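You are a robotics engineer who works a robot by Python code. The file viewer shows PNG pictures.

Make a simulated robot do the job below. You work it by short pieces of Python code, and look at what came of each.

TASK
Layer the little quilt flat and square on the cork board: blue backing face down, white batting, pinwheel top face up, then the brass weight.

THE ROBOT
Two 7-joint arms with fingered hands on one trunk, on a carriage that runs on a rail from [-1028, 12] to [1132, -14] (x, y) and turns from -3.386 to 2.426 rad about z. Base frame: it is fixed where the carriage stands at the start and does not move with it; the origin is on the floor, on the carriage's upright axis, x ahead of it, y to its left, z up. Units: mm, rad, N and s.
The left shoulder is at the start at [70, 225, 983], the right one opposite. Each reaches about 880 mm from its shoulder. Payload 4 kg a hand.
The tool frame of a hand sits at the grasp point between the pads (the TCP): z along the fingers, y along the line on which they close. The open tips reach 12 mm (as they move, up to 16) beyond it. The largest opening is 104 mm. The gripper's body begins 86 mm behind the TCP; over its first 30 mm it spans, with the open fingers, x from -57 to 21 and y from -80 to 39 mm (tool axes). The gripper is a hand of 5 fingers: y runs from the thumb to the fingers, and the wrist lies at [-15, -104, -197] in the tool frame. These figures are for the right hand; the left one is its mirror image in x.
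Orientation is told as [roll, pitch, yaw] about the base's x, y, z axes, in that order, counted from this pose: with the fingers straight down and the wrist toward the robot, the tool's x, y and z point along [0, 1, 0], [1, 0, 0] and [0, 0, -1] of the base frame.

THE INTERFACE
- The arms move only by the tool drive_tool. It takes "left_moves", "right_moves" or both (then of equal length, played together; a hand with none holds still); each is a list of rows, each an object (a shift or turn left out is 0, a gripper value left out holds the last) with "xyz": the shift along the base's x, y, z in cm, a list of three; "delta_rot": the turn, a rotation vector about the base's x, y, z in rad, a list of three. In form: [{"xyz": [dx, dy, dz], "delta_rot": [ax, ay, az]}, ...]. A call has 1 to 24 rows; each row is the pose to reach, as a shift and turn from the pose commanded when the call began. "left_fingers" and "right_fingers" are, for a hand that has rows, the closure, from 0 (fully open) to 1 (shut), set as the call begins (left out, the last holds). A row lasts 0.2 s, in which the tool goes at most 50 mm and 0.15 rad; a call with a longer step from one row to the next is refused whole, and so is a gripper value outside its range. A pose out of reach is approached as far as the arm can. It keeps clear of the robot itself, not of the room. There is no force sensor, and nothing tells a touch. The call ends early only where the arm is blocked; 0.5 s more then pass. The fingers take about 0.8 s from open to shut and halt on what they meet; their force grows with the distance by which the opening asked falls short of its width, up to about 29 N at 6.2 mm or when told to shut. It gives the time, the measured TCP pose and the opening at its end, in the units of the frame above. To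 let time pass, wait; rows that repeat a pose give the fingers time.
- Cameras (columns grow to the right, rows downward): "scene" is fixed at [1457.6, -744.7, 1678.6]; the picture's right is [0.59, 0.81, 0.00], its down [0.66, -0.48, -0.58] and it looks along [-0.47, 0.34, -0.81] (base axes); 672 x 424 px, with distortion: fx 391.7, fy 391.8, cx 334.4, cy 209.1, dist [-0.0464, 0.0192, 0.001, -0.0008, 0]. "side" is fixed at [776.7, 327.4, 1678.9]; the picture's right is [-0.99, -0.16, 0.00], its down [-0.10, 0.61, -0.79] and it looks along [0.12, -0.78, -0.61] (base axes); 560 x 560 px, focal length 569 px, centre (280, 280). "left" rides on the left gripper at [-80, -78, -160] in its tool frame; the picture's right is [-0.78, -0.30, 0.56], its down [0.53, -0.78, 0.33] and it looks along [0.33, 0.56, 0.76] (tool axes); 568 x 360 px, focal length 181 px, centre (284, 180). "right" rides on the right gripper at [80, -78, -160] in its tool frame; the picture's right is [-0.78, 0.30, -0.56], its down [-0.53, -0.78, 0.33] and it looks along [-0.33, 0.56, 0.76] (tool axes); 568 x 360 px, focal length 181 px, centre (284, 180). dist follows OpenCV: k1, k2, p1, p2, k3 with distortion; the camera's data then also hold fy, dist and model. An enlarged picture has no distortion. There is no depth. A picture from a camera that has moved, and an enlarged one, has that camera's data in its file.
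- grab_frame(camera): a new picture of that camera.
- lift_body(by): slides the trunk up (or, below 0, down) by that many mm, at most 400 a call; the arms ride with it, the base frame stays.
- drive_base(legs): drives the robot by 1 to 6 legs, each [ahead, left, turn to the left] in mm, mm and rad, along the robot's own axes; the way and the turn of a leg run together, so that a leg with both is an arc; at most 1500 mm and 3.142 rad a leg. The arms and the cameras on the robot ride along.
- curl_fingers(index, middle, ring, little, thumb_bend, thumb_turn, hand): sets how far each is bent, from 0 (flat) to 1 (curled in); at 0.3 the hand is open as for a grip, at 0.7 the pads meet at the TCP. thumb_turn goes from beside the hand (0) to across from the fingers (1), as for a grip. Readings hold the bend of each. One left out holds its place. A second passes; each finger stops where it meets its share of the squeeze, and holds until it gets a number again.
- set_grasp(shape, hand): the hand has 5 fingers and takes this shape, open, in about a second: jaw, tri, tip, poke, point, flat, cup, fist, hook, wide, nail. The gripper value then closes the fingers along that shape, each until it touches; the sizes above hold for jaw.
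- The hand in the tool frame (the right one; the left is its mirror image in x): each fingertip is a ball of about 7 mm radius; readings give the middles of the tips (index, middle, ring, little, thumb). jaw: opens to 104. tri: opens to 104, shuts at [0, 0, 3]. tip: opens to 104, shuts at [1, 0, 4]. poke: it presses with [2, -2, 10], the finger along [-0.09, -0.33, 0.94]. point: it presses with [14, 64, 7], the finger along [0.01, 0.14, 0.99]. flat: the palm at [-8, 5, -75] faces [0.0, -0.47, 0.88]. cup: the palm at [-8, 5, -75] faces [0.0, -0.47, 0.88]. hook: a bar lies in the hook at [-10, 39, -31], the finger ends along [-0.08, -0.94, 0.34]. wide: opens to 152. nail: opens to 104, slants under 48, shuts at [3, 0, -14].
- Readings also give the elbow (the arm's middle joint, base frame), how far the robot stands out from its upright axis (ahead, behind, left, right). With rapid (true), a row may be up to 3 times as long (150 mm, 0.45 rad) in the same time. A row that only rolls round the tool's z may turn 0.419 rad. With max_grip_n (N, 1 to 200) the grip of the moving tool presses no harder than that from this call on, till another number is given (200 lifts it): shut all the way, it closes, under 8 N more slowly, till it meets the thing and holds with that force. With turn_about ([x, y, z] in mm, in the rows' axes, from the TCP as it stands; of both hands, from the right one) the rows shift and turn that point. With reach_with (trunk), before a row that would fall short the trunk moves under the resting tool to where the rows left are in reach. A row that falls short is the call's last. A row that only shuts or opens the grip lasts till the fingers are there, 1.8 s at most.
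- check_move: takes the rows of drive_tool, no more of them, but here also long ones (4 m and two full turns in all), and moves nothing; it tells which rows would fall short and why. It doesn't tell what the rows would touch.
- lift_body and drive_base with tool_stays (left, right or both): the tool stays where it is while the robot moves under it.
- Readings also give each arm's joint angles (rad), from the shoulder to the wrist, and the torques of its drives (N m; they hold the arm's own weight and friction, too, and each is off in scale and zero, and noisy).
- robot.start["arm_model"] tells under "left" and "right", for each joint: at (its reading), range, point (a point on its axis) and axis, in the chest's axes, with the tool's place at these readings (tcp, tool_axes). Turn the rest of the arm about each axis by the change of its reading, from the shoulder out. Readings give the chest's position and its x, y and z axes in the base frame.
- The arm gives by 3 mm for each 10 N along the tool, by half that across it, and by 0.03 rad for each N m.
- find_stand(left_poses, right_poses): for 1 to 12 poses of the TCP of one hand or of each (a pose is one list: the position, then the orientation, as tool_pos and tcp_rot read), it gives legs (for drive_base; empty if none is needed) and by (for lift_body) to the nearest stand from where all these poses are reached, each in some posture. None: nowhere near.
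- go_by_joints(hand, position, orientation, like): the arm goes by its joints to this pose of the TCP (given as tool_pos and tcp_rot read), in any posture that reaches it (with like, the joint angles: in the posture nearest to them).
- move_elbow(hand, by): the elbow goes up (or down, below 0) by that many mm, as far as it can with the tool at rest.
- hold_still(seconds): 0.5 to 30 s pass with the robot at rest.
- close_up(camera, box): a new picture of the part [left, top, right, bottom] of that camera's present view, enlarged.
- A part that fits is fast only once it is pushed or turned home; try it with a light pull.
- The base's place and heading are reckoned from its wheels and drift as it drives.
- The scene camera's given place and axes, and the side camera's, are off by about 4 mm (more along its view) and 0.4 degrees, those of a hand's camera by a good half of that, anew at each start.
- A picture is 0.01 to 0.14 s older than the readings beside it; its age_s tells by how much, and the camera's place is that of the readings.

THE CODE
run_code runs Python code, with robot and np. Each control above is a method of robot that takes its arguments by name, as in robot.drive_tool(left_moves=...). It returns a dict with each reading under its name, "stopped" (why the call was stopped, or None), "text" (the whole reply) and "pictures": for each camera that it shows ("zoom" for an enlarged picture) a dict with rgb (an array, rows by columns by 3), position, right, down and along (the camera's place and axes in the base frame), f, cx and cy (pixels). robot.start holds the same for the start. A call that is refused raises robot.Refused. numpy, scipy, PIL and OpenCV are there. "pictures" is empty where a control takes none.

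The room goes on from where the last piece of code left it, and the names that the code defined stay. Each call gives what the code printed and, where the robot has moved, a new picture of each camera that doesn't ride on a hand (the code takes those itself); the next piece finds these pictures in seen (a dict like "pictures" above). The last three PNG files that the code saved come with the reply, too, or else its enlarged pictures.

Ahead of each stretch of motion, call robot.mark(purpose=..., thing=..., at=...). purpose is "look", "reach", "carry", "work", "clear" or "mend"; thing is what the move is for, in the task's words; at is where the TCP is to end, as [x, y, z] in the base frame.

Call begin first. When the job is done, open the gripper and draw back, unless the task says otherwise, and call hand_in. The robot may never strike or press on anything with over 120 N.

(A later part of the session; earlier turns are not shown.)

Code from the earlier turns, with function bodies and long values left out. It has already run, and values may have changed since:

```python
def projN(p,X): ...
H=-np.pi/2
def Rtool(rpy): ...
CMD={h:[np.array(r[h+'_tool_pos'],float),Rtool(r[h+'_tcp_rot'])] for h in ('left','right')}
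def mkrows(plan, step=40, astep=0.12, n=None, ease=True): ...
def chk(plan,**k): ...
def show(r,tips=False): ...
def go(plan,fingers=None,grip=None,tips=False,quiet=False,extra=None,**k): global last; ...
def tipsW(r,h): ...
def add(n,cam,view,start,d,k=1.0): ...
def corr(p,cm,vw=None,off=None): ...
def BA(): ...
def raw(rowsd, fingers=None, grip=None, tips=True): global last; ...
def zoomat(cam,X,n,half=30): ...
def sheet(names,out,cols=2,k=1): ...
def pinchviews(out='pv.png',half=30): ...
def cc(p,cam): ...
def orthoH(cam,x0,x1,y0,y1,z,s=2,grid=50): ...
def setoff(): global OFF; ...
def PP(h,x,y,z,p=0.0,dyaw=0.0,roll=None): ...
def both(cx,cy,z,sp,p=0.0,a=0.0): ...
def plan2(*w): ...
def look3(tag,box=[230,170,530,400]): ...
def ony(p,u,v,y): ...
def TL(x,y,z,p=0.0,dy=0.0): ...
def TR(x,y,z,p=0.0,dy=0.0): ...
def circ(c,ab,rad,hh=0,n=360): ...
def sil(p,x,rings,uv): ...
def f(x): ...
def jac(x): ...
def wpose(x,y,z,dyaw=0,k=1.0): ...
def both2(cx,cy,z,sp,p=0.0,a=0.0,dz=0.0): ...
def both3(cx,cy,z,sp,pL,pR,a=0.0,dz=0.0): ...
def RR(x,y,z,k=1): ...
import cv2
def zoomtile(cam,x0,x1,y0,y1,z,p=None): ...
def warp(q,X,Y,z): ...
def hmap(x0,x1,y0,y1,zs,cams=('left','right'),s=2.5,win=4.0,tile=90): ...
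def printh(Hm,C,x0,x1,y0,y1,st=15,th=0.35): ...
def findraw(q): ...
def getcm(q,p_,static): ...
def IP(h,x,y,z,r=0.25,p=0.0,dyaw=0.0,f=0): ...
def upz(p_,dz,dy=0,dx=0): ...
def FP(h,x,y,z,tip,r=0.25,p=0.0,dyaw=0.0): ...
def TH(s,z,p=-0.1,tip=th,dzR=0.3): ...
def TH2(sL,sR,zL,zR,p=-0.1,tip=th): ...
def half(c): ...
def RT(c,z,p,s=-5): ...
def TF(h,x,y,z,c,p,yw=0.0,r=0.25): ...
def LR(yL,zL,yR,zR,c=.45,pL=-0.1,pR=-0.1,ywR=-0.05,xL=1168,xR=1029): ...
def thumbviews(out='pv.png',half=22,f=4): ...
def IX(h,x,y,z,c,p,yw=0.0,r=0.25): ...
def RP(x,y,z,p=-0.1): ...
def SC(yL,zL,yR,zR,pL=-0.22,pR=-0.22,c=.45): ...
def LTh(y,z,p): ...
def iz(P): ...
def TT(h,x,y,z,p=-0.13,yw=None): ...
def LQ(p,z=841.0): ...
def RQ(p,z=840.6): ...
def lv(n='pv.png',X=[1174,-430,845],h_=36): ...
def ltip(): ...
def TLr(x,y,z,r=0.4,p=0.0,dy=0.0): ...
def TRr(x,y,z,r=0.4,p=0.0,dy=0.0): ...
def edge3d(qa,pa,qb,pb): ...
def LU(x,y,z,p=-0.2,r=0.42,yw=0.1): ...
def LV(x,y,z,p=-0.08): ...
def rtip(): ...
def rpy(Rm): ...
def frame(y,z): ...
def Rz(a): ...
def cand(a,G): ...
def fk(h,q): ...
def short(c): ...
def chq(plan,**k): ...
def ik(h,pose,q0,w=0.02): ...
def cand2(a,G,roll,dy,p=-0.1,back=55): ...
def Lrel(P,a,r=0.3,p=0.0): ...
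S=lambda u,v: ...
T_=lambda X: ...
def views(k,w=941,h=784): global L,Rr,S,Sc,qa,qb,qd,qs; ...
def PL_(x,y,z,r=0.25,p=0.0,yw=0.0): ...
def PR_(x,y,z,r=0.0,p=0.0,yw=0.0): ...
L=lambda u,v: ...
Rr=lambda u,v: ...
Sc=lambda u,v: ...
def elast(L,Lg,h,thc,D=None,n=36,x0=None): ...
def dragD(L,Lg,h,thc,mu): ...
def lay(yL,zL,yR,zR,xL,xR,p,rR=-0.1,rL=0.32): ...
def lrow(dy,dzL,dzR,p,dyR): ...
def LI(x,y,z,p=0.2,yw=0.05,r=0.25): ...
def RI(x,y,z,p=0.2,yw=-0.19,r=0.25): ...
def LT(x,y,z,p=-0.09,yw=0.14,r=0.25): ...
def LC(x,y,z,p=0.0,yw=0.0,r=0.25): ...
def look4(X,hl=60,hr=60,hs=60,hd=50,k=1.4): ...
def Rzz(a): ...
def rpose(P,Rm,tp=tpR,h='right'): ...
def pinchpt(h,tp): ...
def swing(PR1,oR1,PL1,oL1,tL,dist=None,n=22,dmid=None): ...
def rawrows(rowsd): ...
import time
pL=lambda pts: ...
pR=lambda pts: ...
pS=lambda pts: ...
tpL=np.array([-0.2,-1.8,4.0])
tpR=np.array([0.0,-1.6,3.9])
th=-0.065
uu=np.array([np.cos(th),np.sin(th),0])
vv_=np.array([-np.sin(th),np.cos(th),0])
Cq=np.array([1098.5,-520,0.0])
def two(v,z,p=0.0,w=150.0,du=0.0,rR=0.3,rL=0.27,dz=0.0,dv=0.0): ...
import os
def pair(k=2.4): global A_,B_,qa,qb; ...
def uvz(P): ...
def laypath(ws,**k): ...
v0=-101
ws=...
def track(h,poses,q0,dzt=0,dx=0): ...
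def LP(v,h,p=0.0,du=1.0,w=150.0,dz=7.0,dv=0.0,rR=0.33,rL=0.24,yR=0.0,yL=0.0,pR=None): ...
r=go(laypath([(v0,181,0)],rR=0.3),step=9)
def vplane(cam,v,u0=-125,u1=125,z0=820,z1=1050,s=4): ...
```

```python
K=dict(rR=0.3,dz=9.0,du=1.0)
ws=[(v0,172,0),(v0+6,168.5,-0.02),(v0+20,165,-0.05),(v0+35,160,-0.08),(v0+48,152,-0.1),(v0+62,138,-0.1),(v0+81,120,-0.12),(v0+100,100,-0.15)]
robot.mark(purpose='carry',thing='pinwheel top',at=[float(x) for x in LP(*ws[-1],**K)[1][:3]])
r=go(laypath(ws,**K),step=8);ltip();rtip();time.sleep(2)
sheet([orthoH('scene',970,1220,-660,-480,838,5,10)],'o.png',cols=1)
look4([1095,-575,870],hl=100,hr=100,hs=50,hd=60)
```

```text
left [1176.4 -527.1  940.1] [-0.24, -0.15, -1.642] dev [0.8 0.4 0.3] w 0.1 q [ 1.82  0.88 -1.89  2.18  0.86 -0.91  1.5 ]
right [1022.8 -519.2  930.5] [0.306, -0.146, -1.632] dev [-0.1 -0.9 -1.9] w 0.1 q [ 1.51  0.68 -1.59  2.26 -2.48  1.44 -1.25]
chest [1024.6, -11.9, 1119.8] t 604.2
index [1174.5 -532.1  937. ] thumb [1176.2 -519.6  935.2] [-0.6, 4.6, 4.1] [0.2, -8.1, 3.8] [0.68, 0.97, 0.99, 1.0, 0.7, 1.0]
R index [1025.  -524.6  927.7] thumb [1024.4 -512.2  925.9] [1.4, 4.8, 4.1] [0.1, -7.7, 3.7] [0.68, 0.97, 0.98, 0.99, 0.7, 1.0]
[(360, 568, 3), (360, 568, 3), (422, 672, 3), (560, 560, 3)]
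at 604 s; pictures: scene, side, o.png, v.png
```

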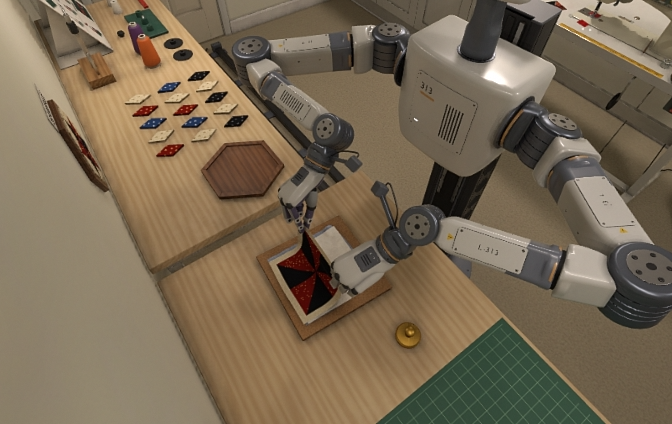

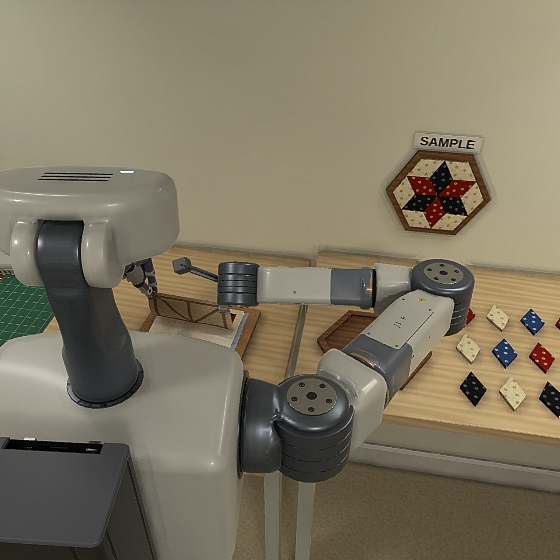

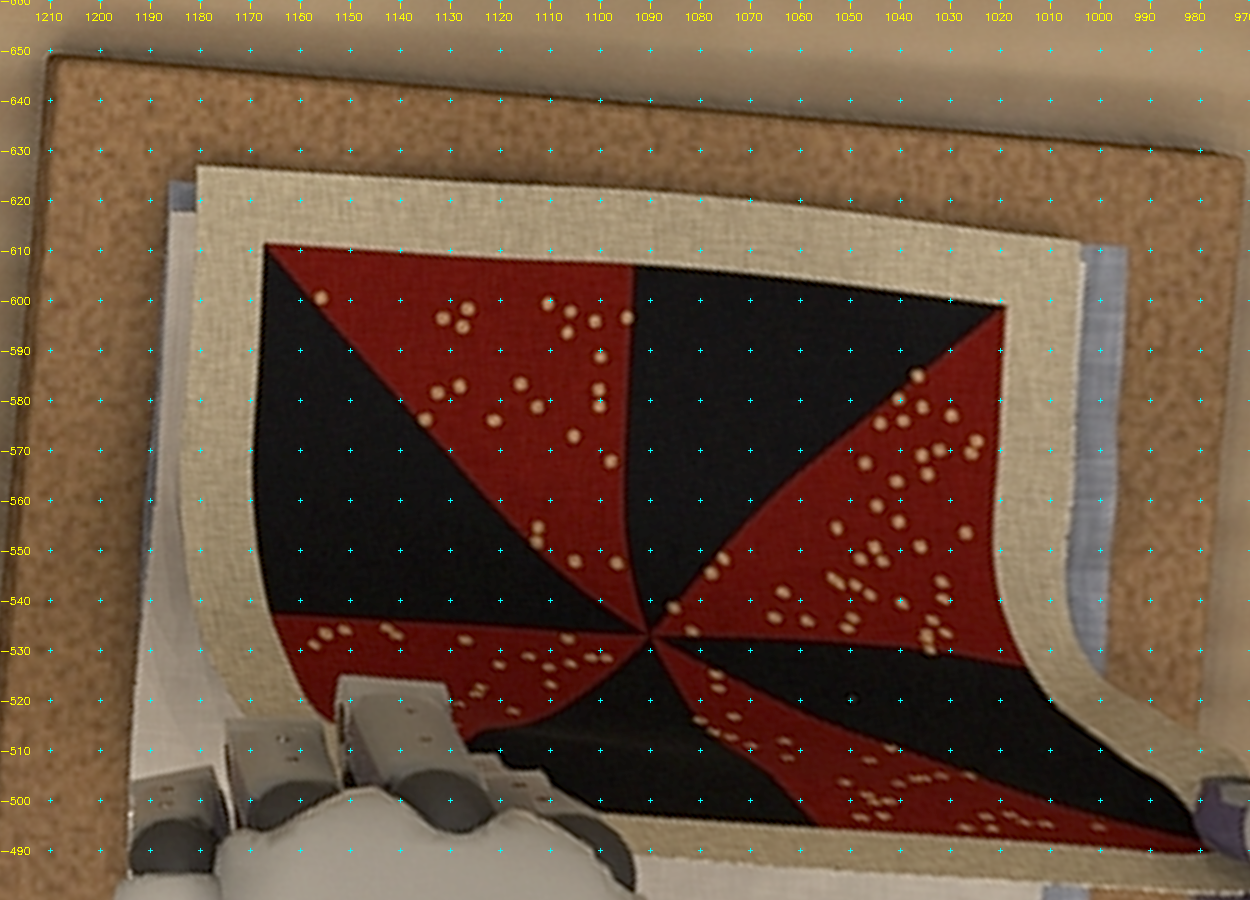

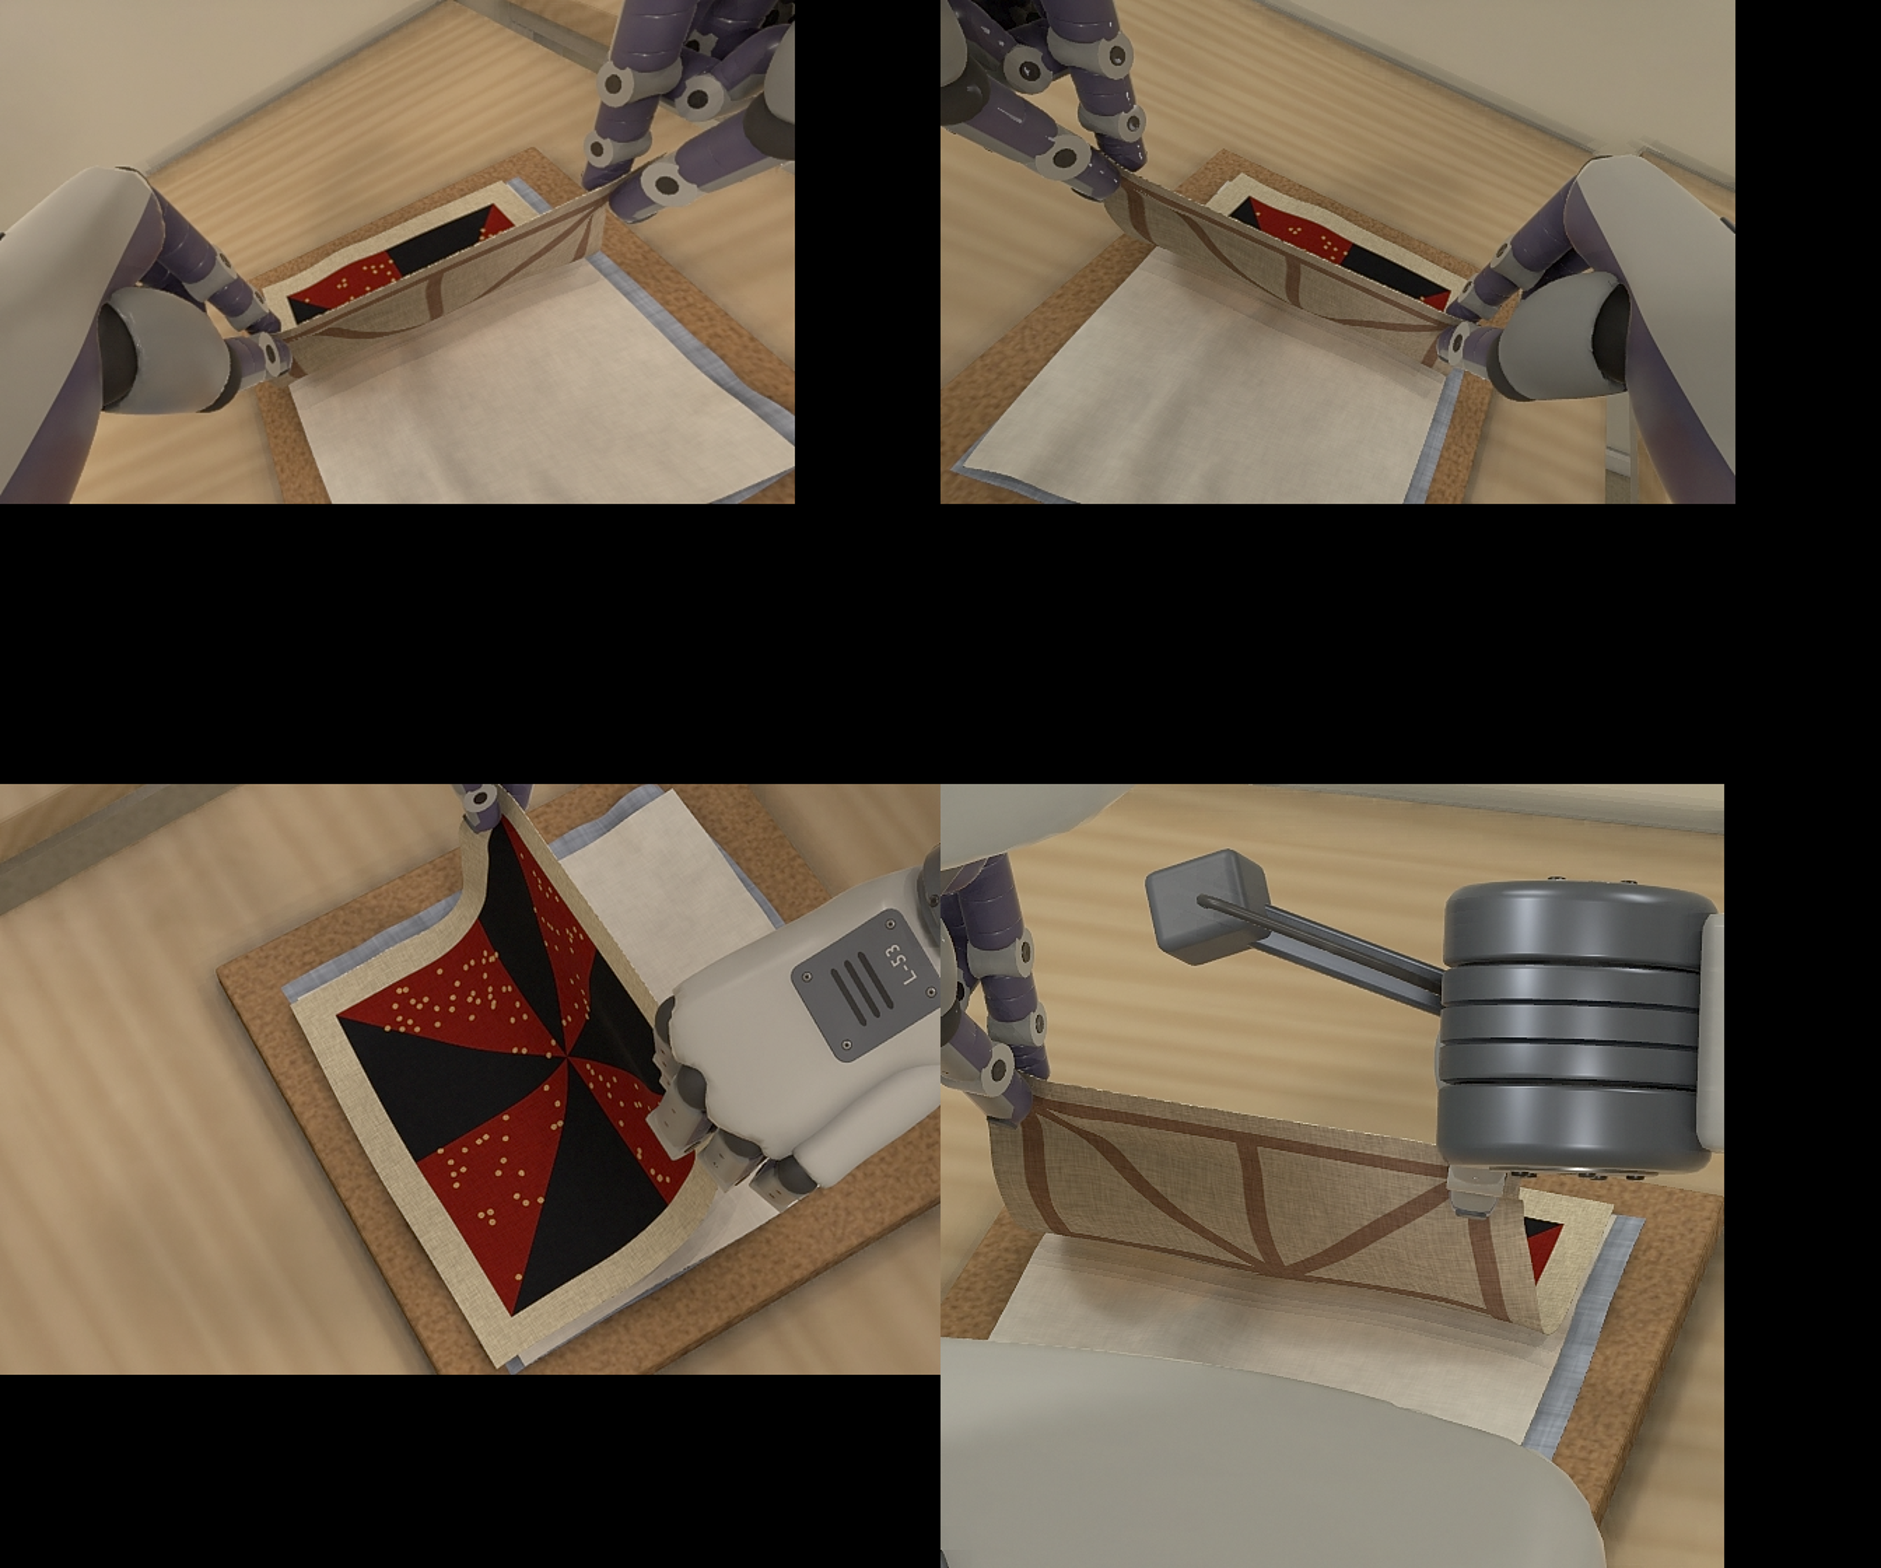

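```python
for Lh,hh in ((173,67),(166,58)): print([dragD(Lh,Lg,hh,np.pi/2-0.35,0.8) for Lg in (25,30)])
K=dict(rR=0.28,dz=8.0,du=1.0)
r=go(laypath([(20,86,-0.25),(41,70,-0.35)],**K),step=7);ltip();rtip();time.sleep(1.5)
sheet([orthoH('scene',970,1220,-660,-440,838,5,10)],'o.png',cols=1)
look4([1095,-540,860],hl=110,hr=110,hs=50,hd=60)
```

```text
[(131, 143, 66), (134, 143, 67)]
[(132, 141, 69), (134, 142, 69)]
left [1178.7 -483.6  910. ] [-0.242, -0.35, -1.635] dev [0.3 1.2 0.1] w 0.1 q [ 1.64  0.99 -1.92  2.41  0.32 -1.01  1.75]
right [1026.4 -475.5  901.1] [0.286, -0.344, -1.63] dev [ 0.7  0.1 -2.5] w 0.1 q [ 1.44  0.6  -1.76  2.42 -2.86  1.67 -1.09]
chest [1025.2, -11.7, 1119.0] t 606.8
index [1176.8 -489.1  908. ] thumb [1178.4 -478.7  904.1] [-0.6, 4.6, 4.1] [0.3, -6.6, 3.9] [0.68, 0.97, 0.99, 1.0, 0.7, 1.0]
R index [1029.7 -481.4  900.2] thumb [1027.9 -469.5  895.2] [2.7, 5.0, 3.7] [0.1, -7.7, 3.7] [0.68, 0.97, 0.98, 0.99, 0.7, 1.0]
[(360, 568, 3), (360, 568, 3), (422, 672, 3), (560, 560, 3)]
at 607 s; pictures: scene, side, o.png, v.png
```

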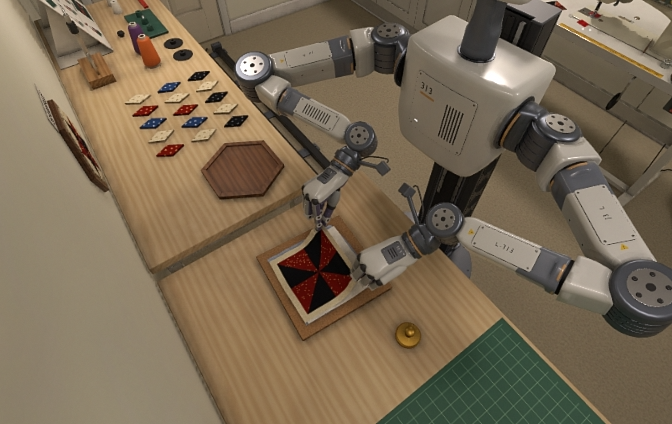

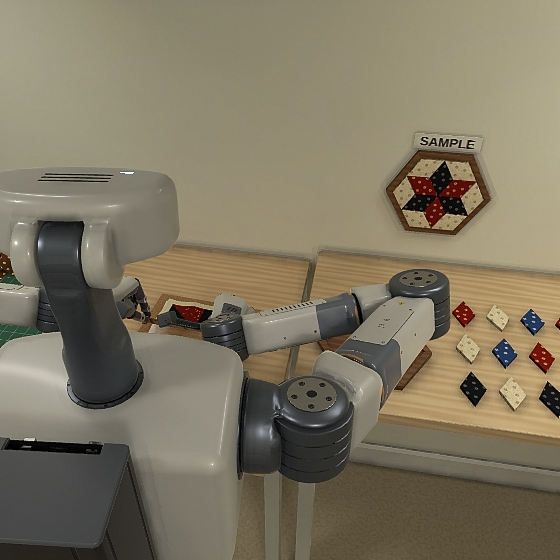

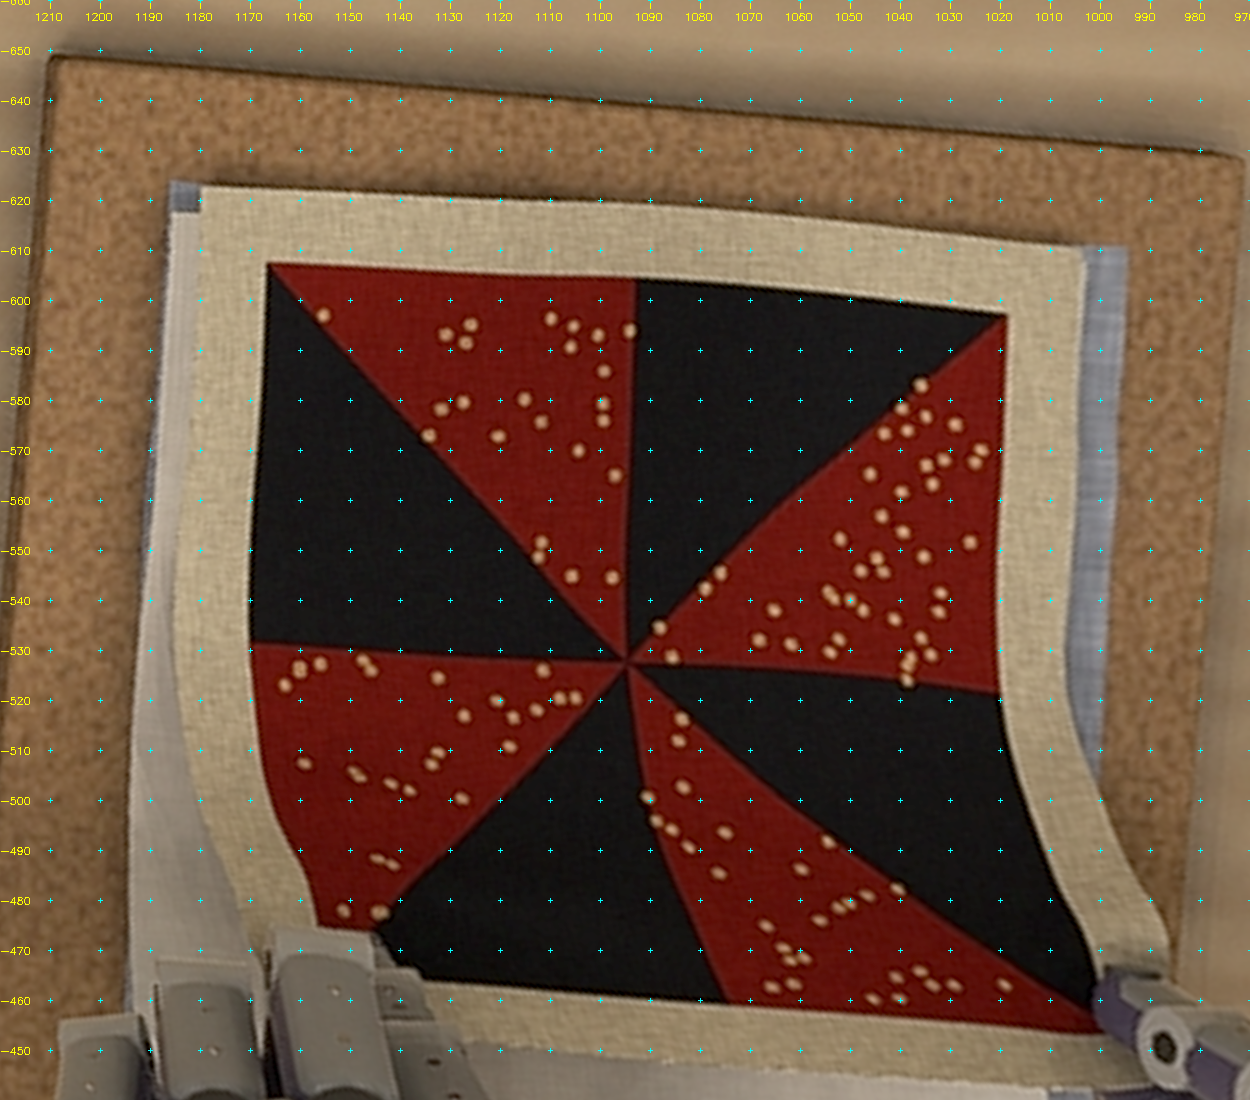

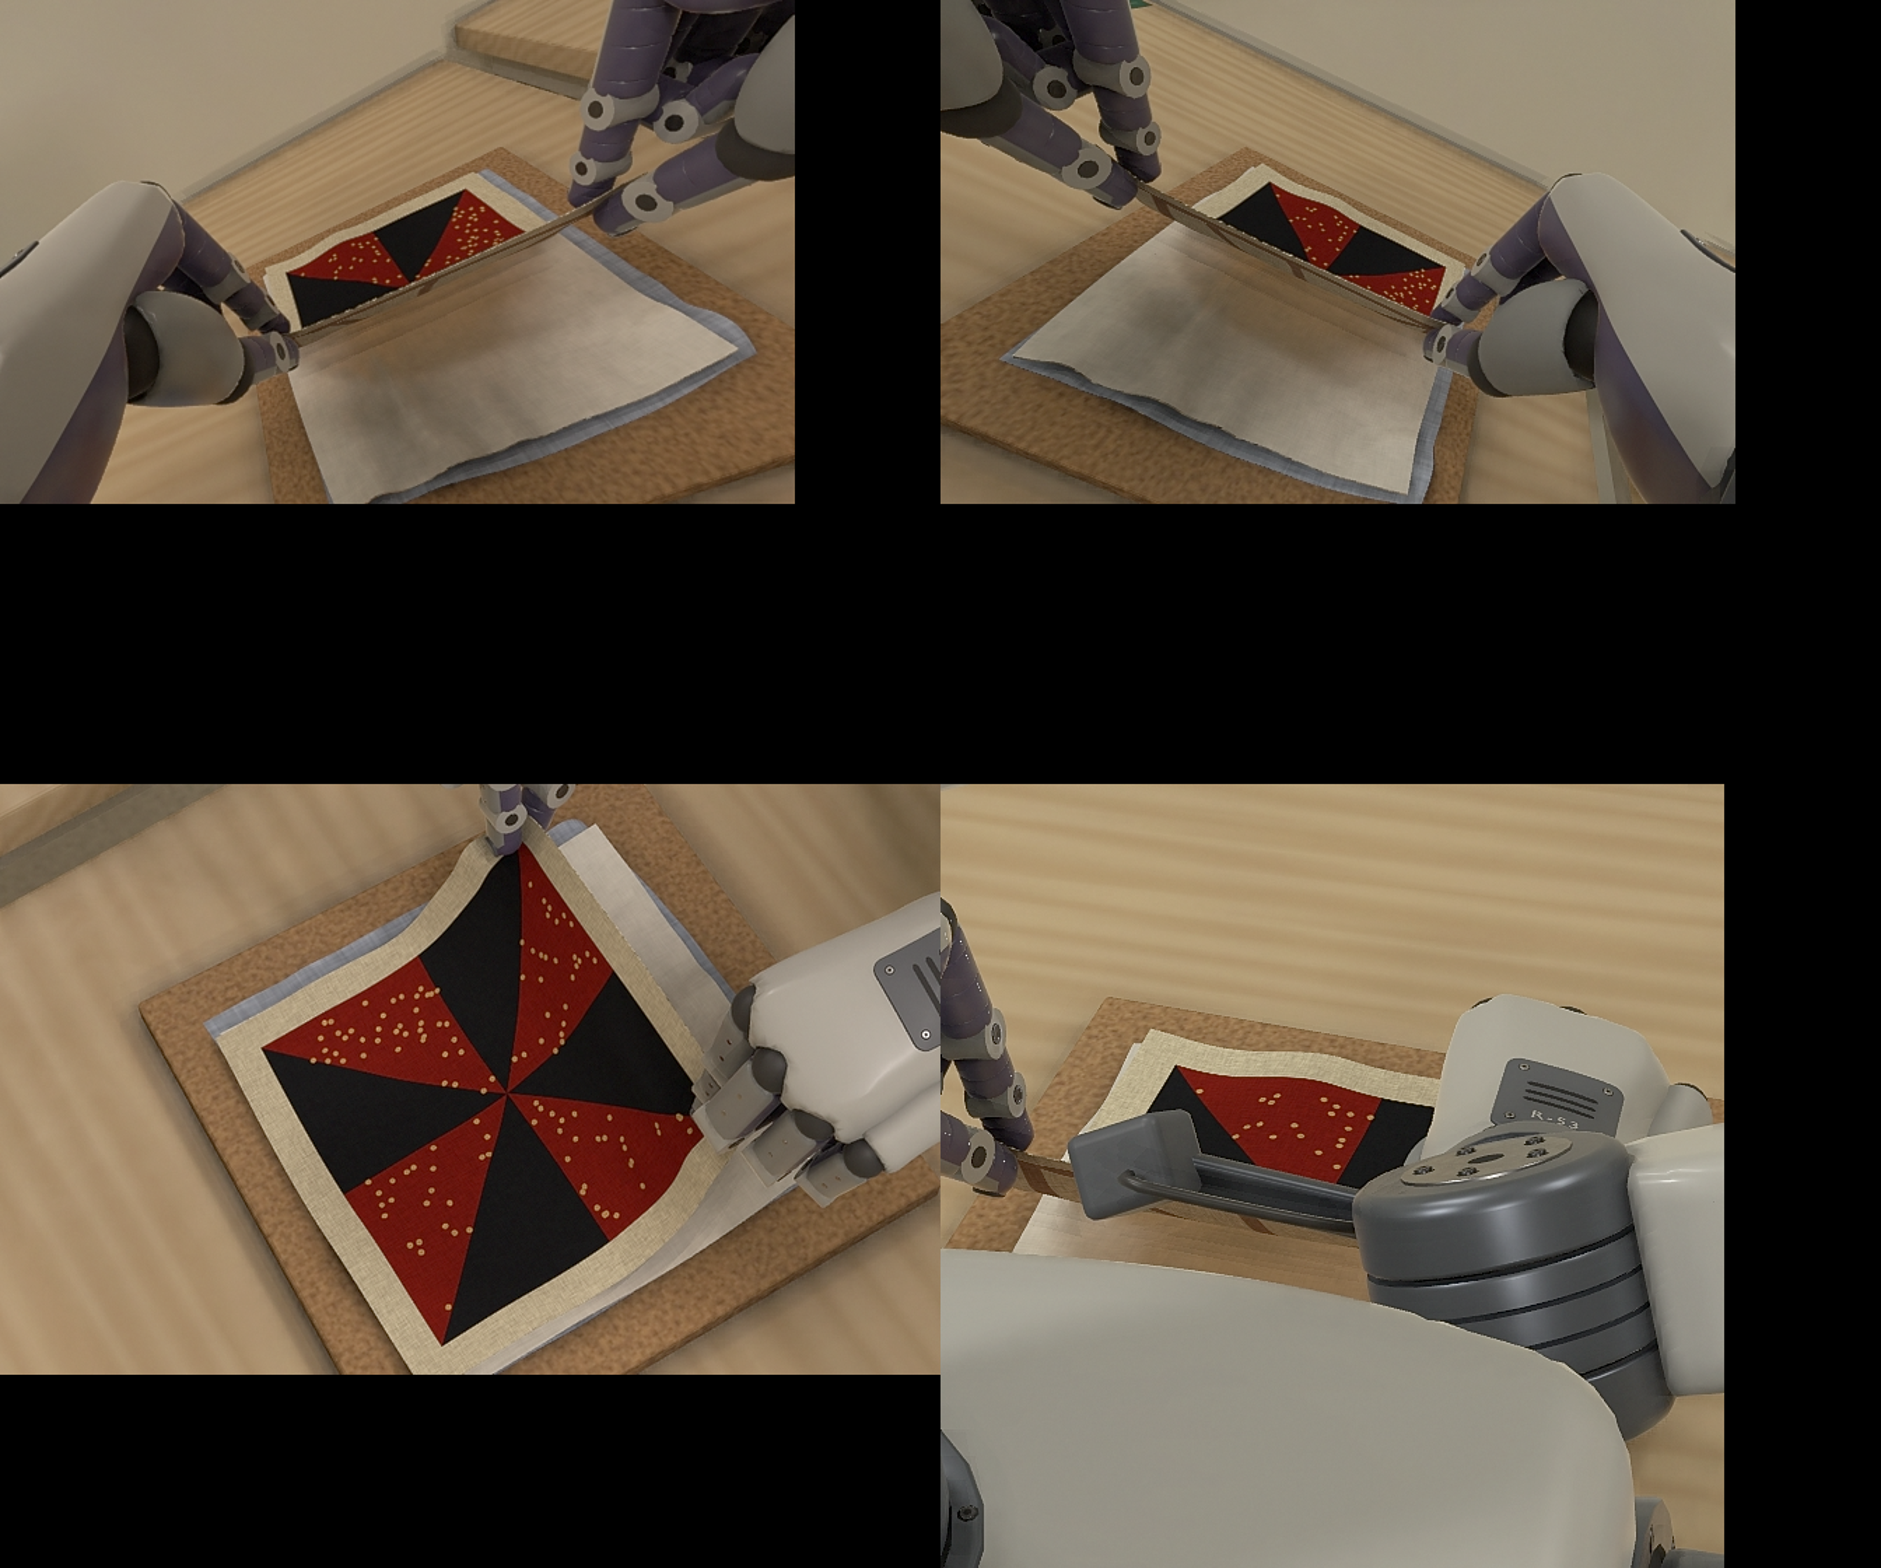

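```python
DL0=dragD(173,30,67,np.pi/2-0.35,0.8)[1];DR0=dragD(166,30,58,np.pi/2-0.35,0.8)[1]
for hh,pp in ((55,0.42),(45,0.47),(35,0.5),(28,0.5)):
    a=dragD(173,30,hh-3,np.pi/2-pp,0.8);b=dragD(166,30,hh-11,np.pi/2-pp,0.8);print(hh,a,b,'v drag',41+7+a[1]-DL0,41+6+b[1]-DR0)
K=dict(rR=0.24,dz=6.5,du=2.0,dv=1.0)
pl=laypath([(48,67,-0.37),(57,55,-0.42)],**K);t=chq(pl,step=6);print(t)
if t.startswith('every'):
    r=go(pl,step=6);ltip();rtip();time.sleep(1.5)
    sheet([orthoH('scene',970,1220,-660,-420,838,5,10)],'o.png',cols=1)
```

```text
55 (147, 153, 79) (145, 150, 83) v drag 58 55
45 (154, 158, 89) (152, 155, 94) v drag 63 60
35 (160, 163, 102) (157, 159, 110) v drag 68 64
28 (164, 166, 114) (160, 161, 129) v drag 71 66
every row is in reach
left [1180.9 -467.9  893.4] [-0.237, -0.42, -1.635] dev [ 0.4  0.2 -1.5] w 0.1 q [ 1.53  1.02 -1.94  2.46  0.09 -1.06  1.82]
right [1027.9 -460.3  889.1] [0.24, -0.423, -1.63] dev [-0.  -0.4 -1. ] w 0.1 q [ 1.64  0.43 -2.06  2.43 -2.86  1.76 -0.83]
chest [1025.0, -11.8, 1118.9] t 608.5
index [1179.  -473.6  891.8] thumb [1180.6 -463.4  887.2] [-0.6, 4.6, 4.1] [0.3, -6.6, 3.9] [0.68, 0.97, 0.99, 1.0, 0.7, 1.0]
R index [1031.1 -466.3  888.5] thumb [1029.2 -454.8  882.7] [2.7, 5.0, 3.7] [0.1, -7.7, 3.7] [0.68, 0.97, 0.98, 0.99, 0.7, 1.0]
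at 609 s; pictures: scene, side, o.png
```

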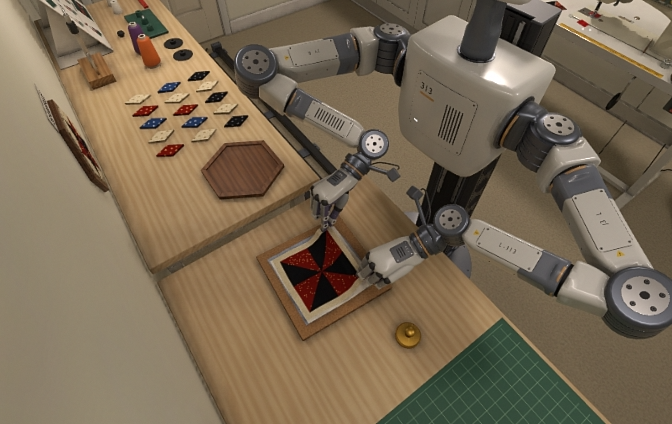

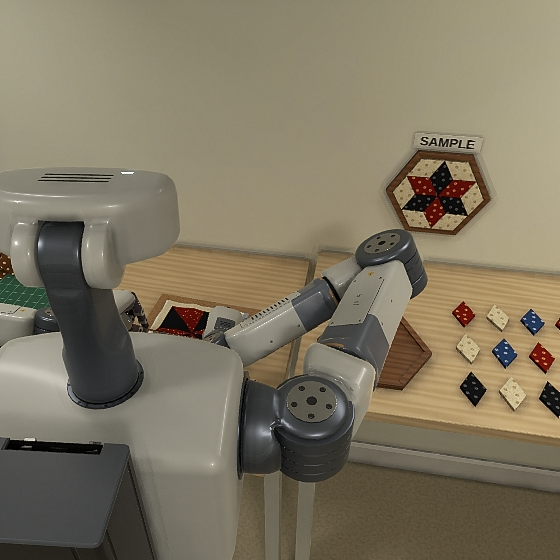

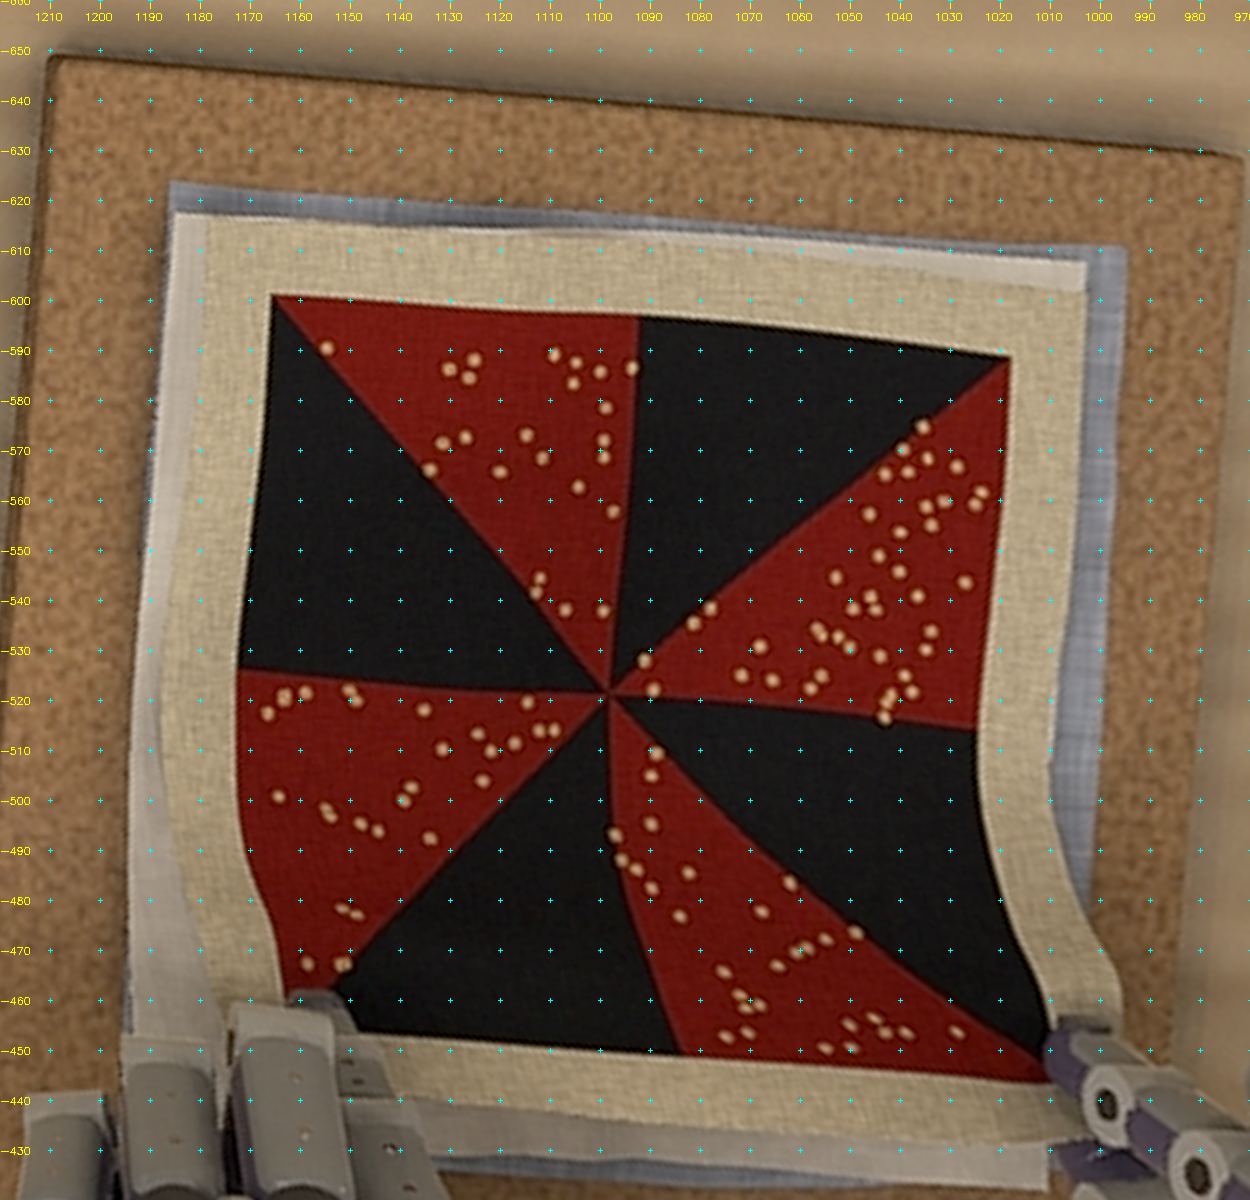

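```python
K=dict(rR=0.2,dz=4.0,du=2.0,dv=3.0)
pl=laypath([(60.5,44,-0.44),(64,34,-0.45)],**K);t=chq(pl,step=6);print(t)
if t.startswith('every'):
    r=go(pl,step=6);ltip();rtip();time.sleep(1.5)
    sheet([orthoH('scene',970,1220,-660,-400,838,4.5,10)],'o.png',cols=1)
    look4([1100,-470,850],hl=120,hr=120,hs=50,hd=60)
K2=dict(rR=0.22,dz=1.0,du=2.0,dv=3.0)
print(chq(laypath([(76,31,-0.32),(95,27,-0.12),(118,26,0.08),(128,40,0.12)],**K2),step=8))
```

```text
every row is in reach
left [1180.9 -459.1  871.8] [-0.238, -0.454, -1.633] dev [-0.1  0.9 -2.1] w 0.1 q [ 1.44  1.03 -1.96  2.46 -0.07 -1.07  1.86]
right [1027.6 -454.4  870.4] [0.199, -0.45, -1.631] dev [-0.9 -0.6 -1.2] w 0.1 q [ 1.69  0.3  -2.19  2.41 -2.84  1.81 -0.69]
chest [1025.3, -11.8, 1118.7] t 610.4
index [1179.  -464.8  870.4] thumb [1180.5 -454.8  865.4] [-0.6, 4.6, 4.1] [0.3, -6.6, 3.9] [0.68, 0.97, 0.99, 1.0, 0.7, 1.0]
R index [1030.6 -460.4  869.8] thumb [1028.8 -449.1  863.8] [2.7, 5.0, 3.7] [0.1, -7.7, 3.7] [0.68, 0.97, 0.98, 0.99, 0.7, 1.0]
[(360, 568, 3), (360, 568, 3), (422, 672, 3), (560, 560, 3)]
every row is in reach
at 610 s; pictures: scene, side, o.png, v.png
```

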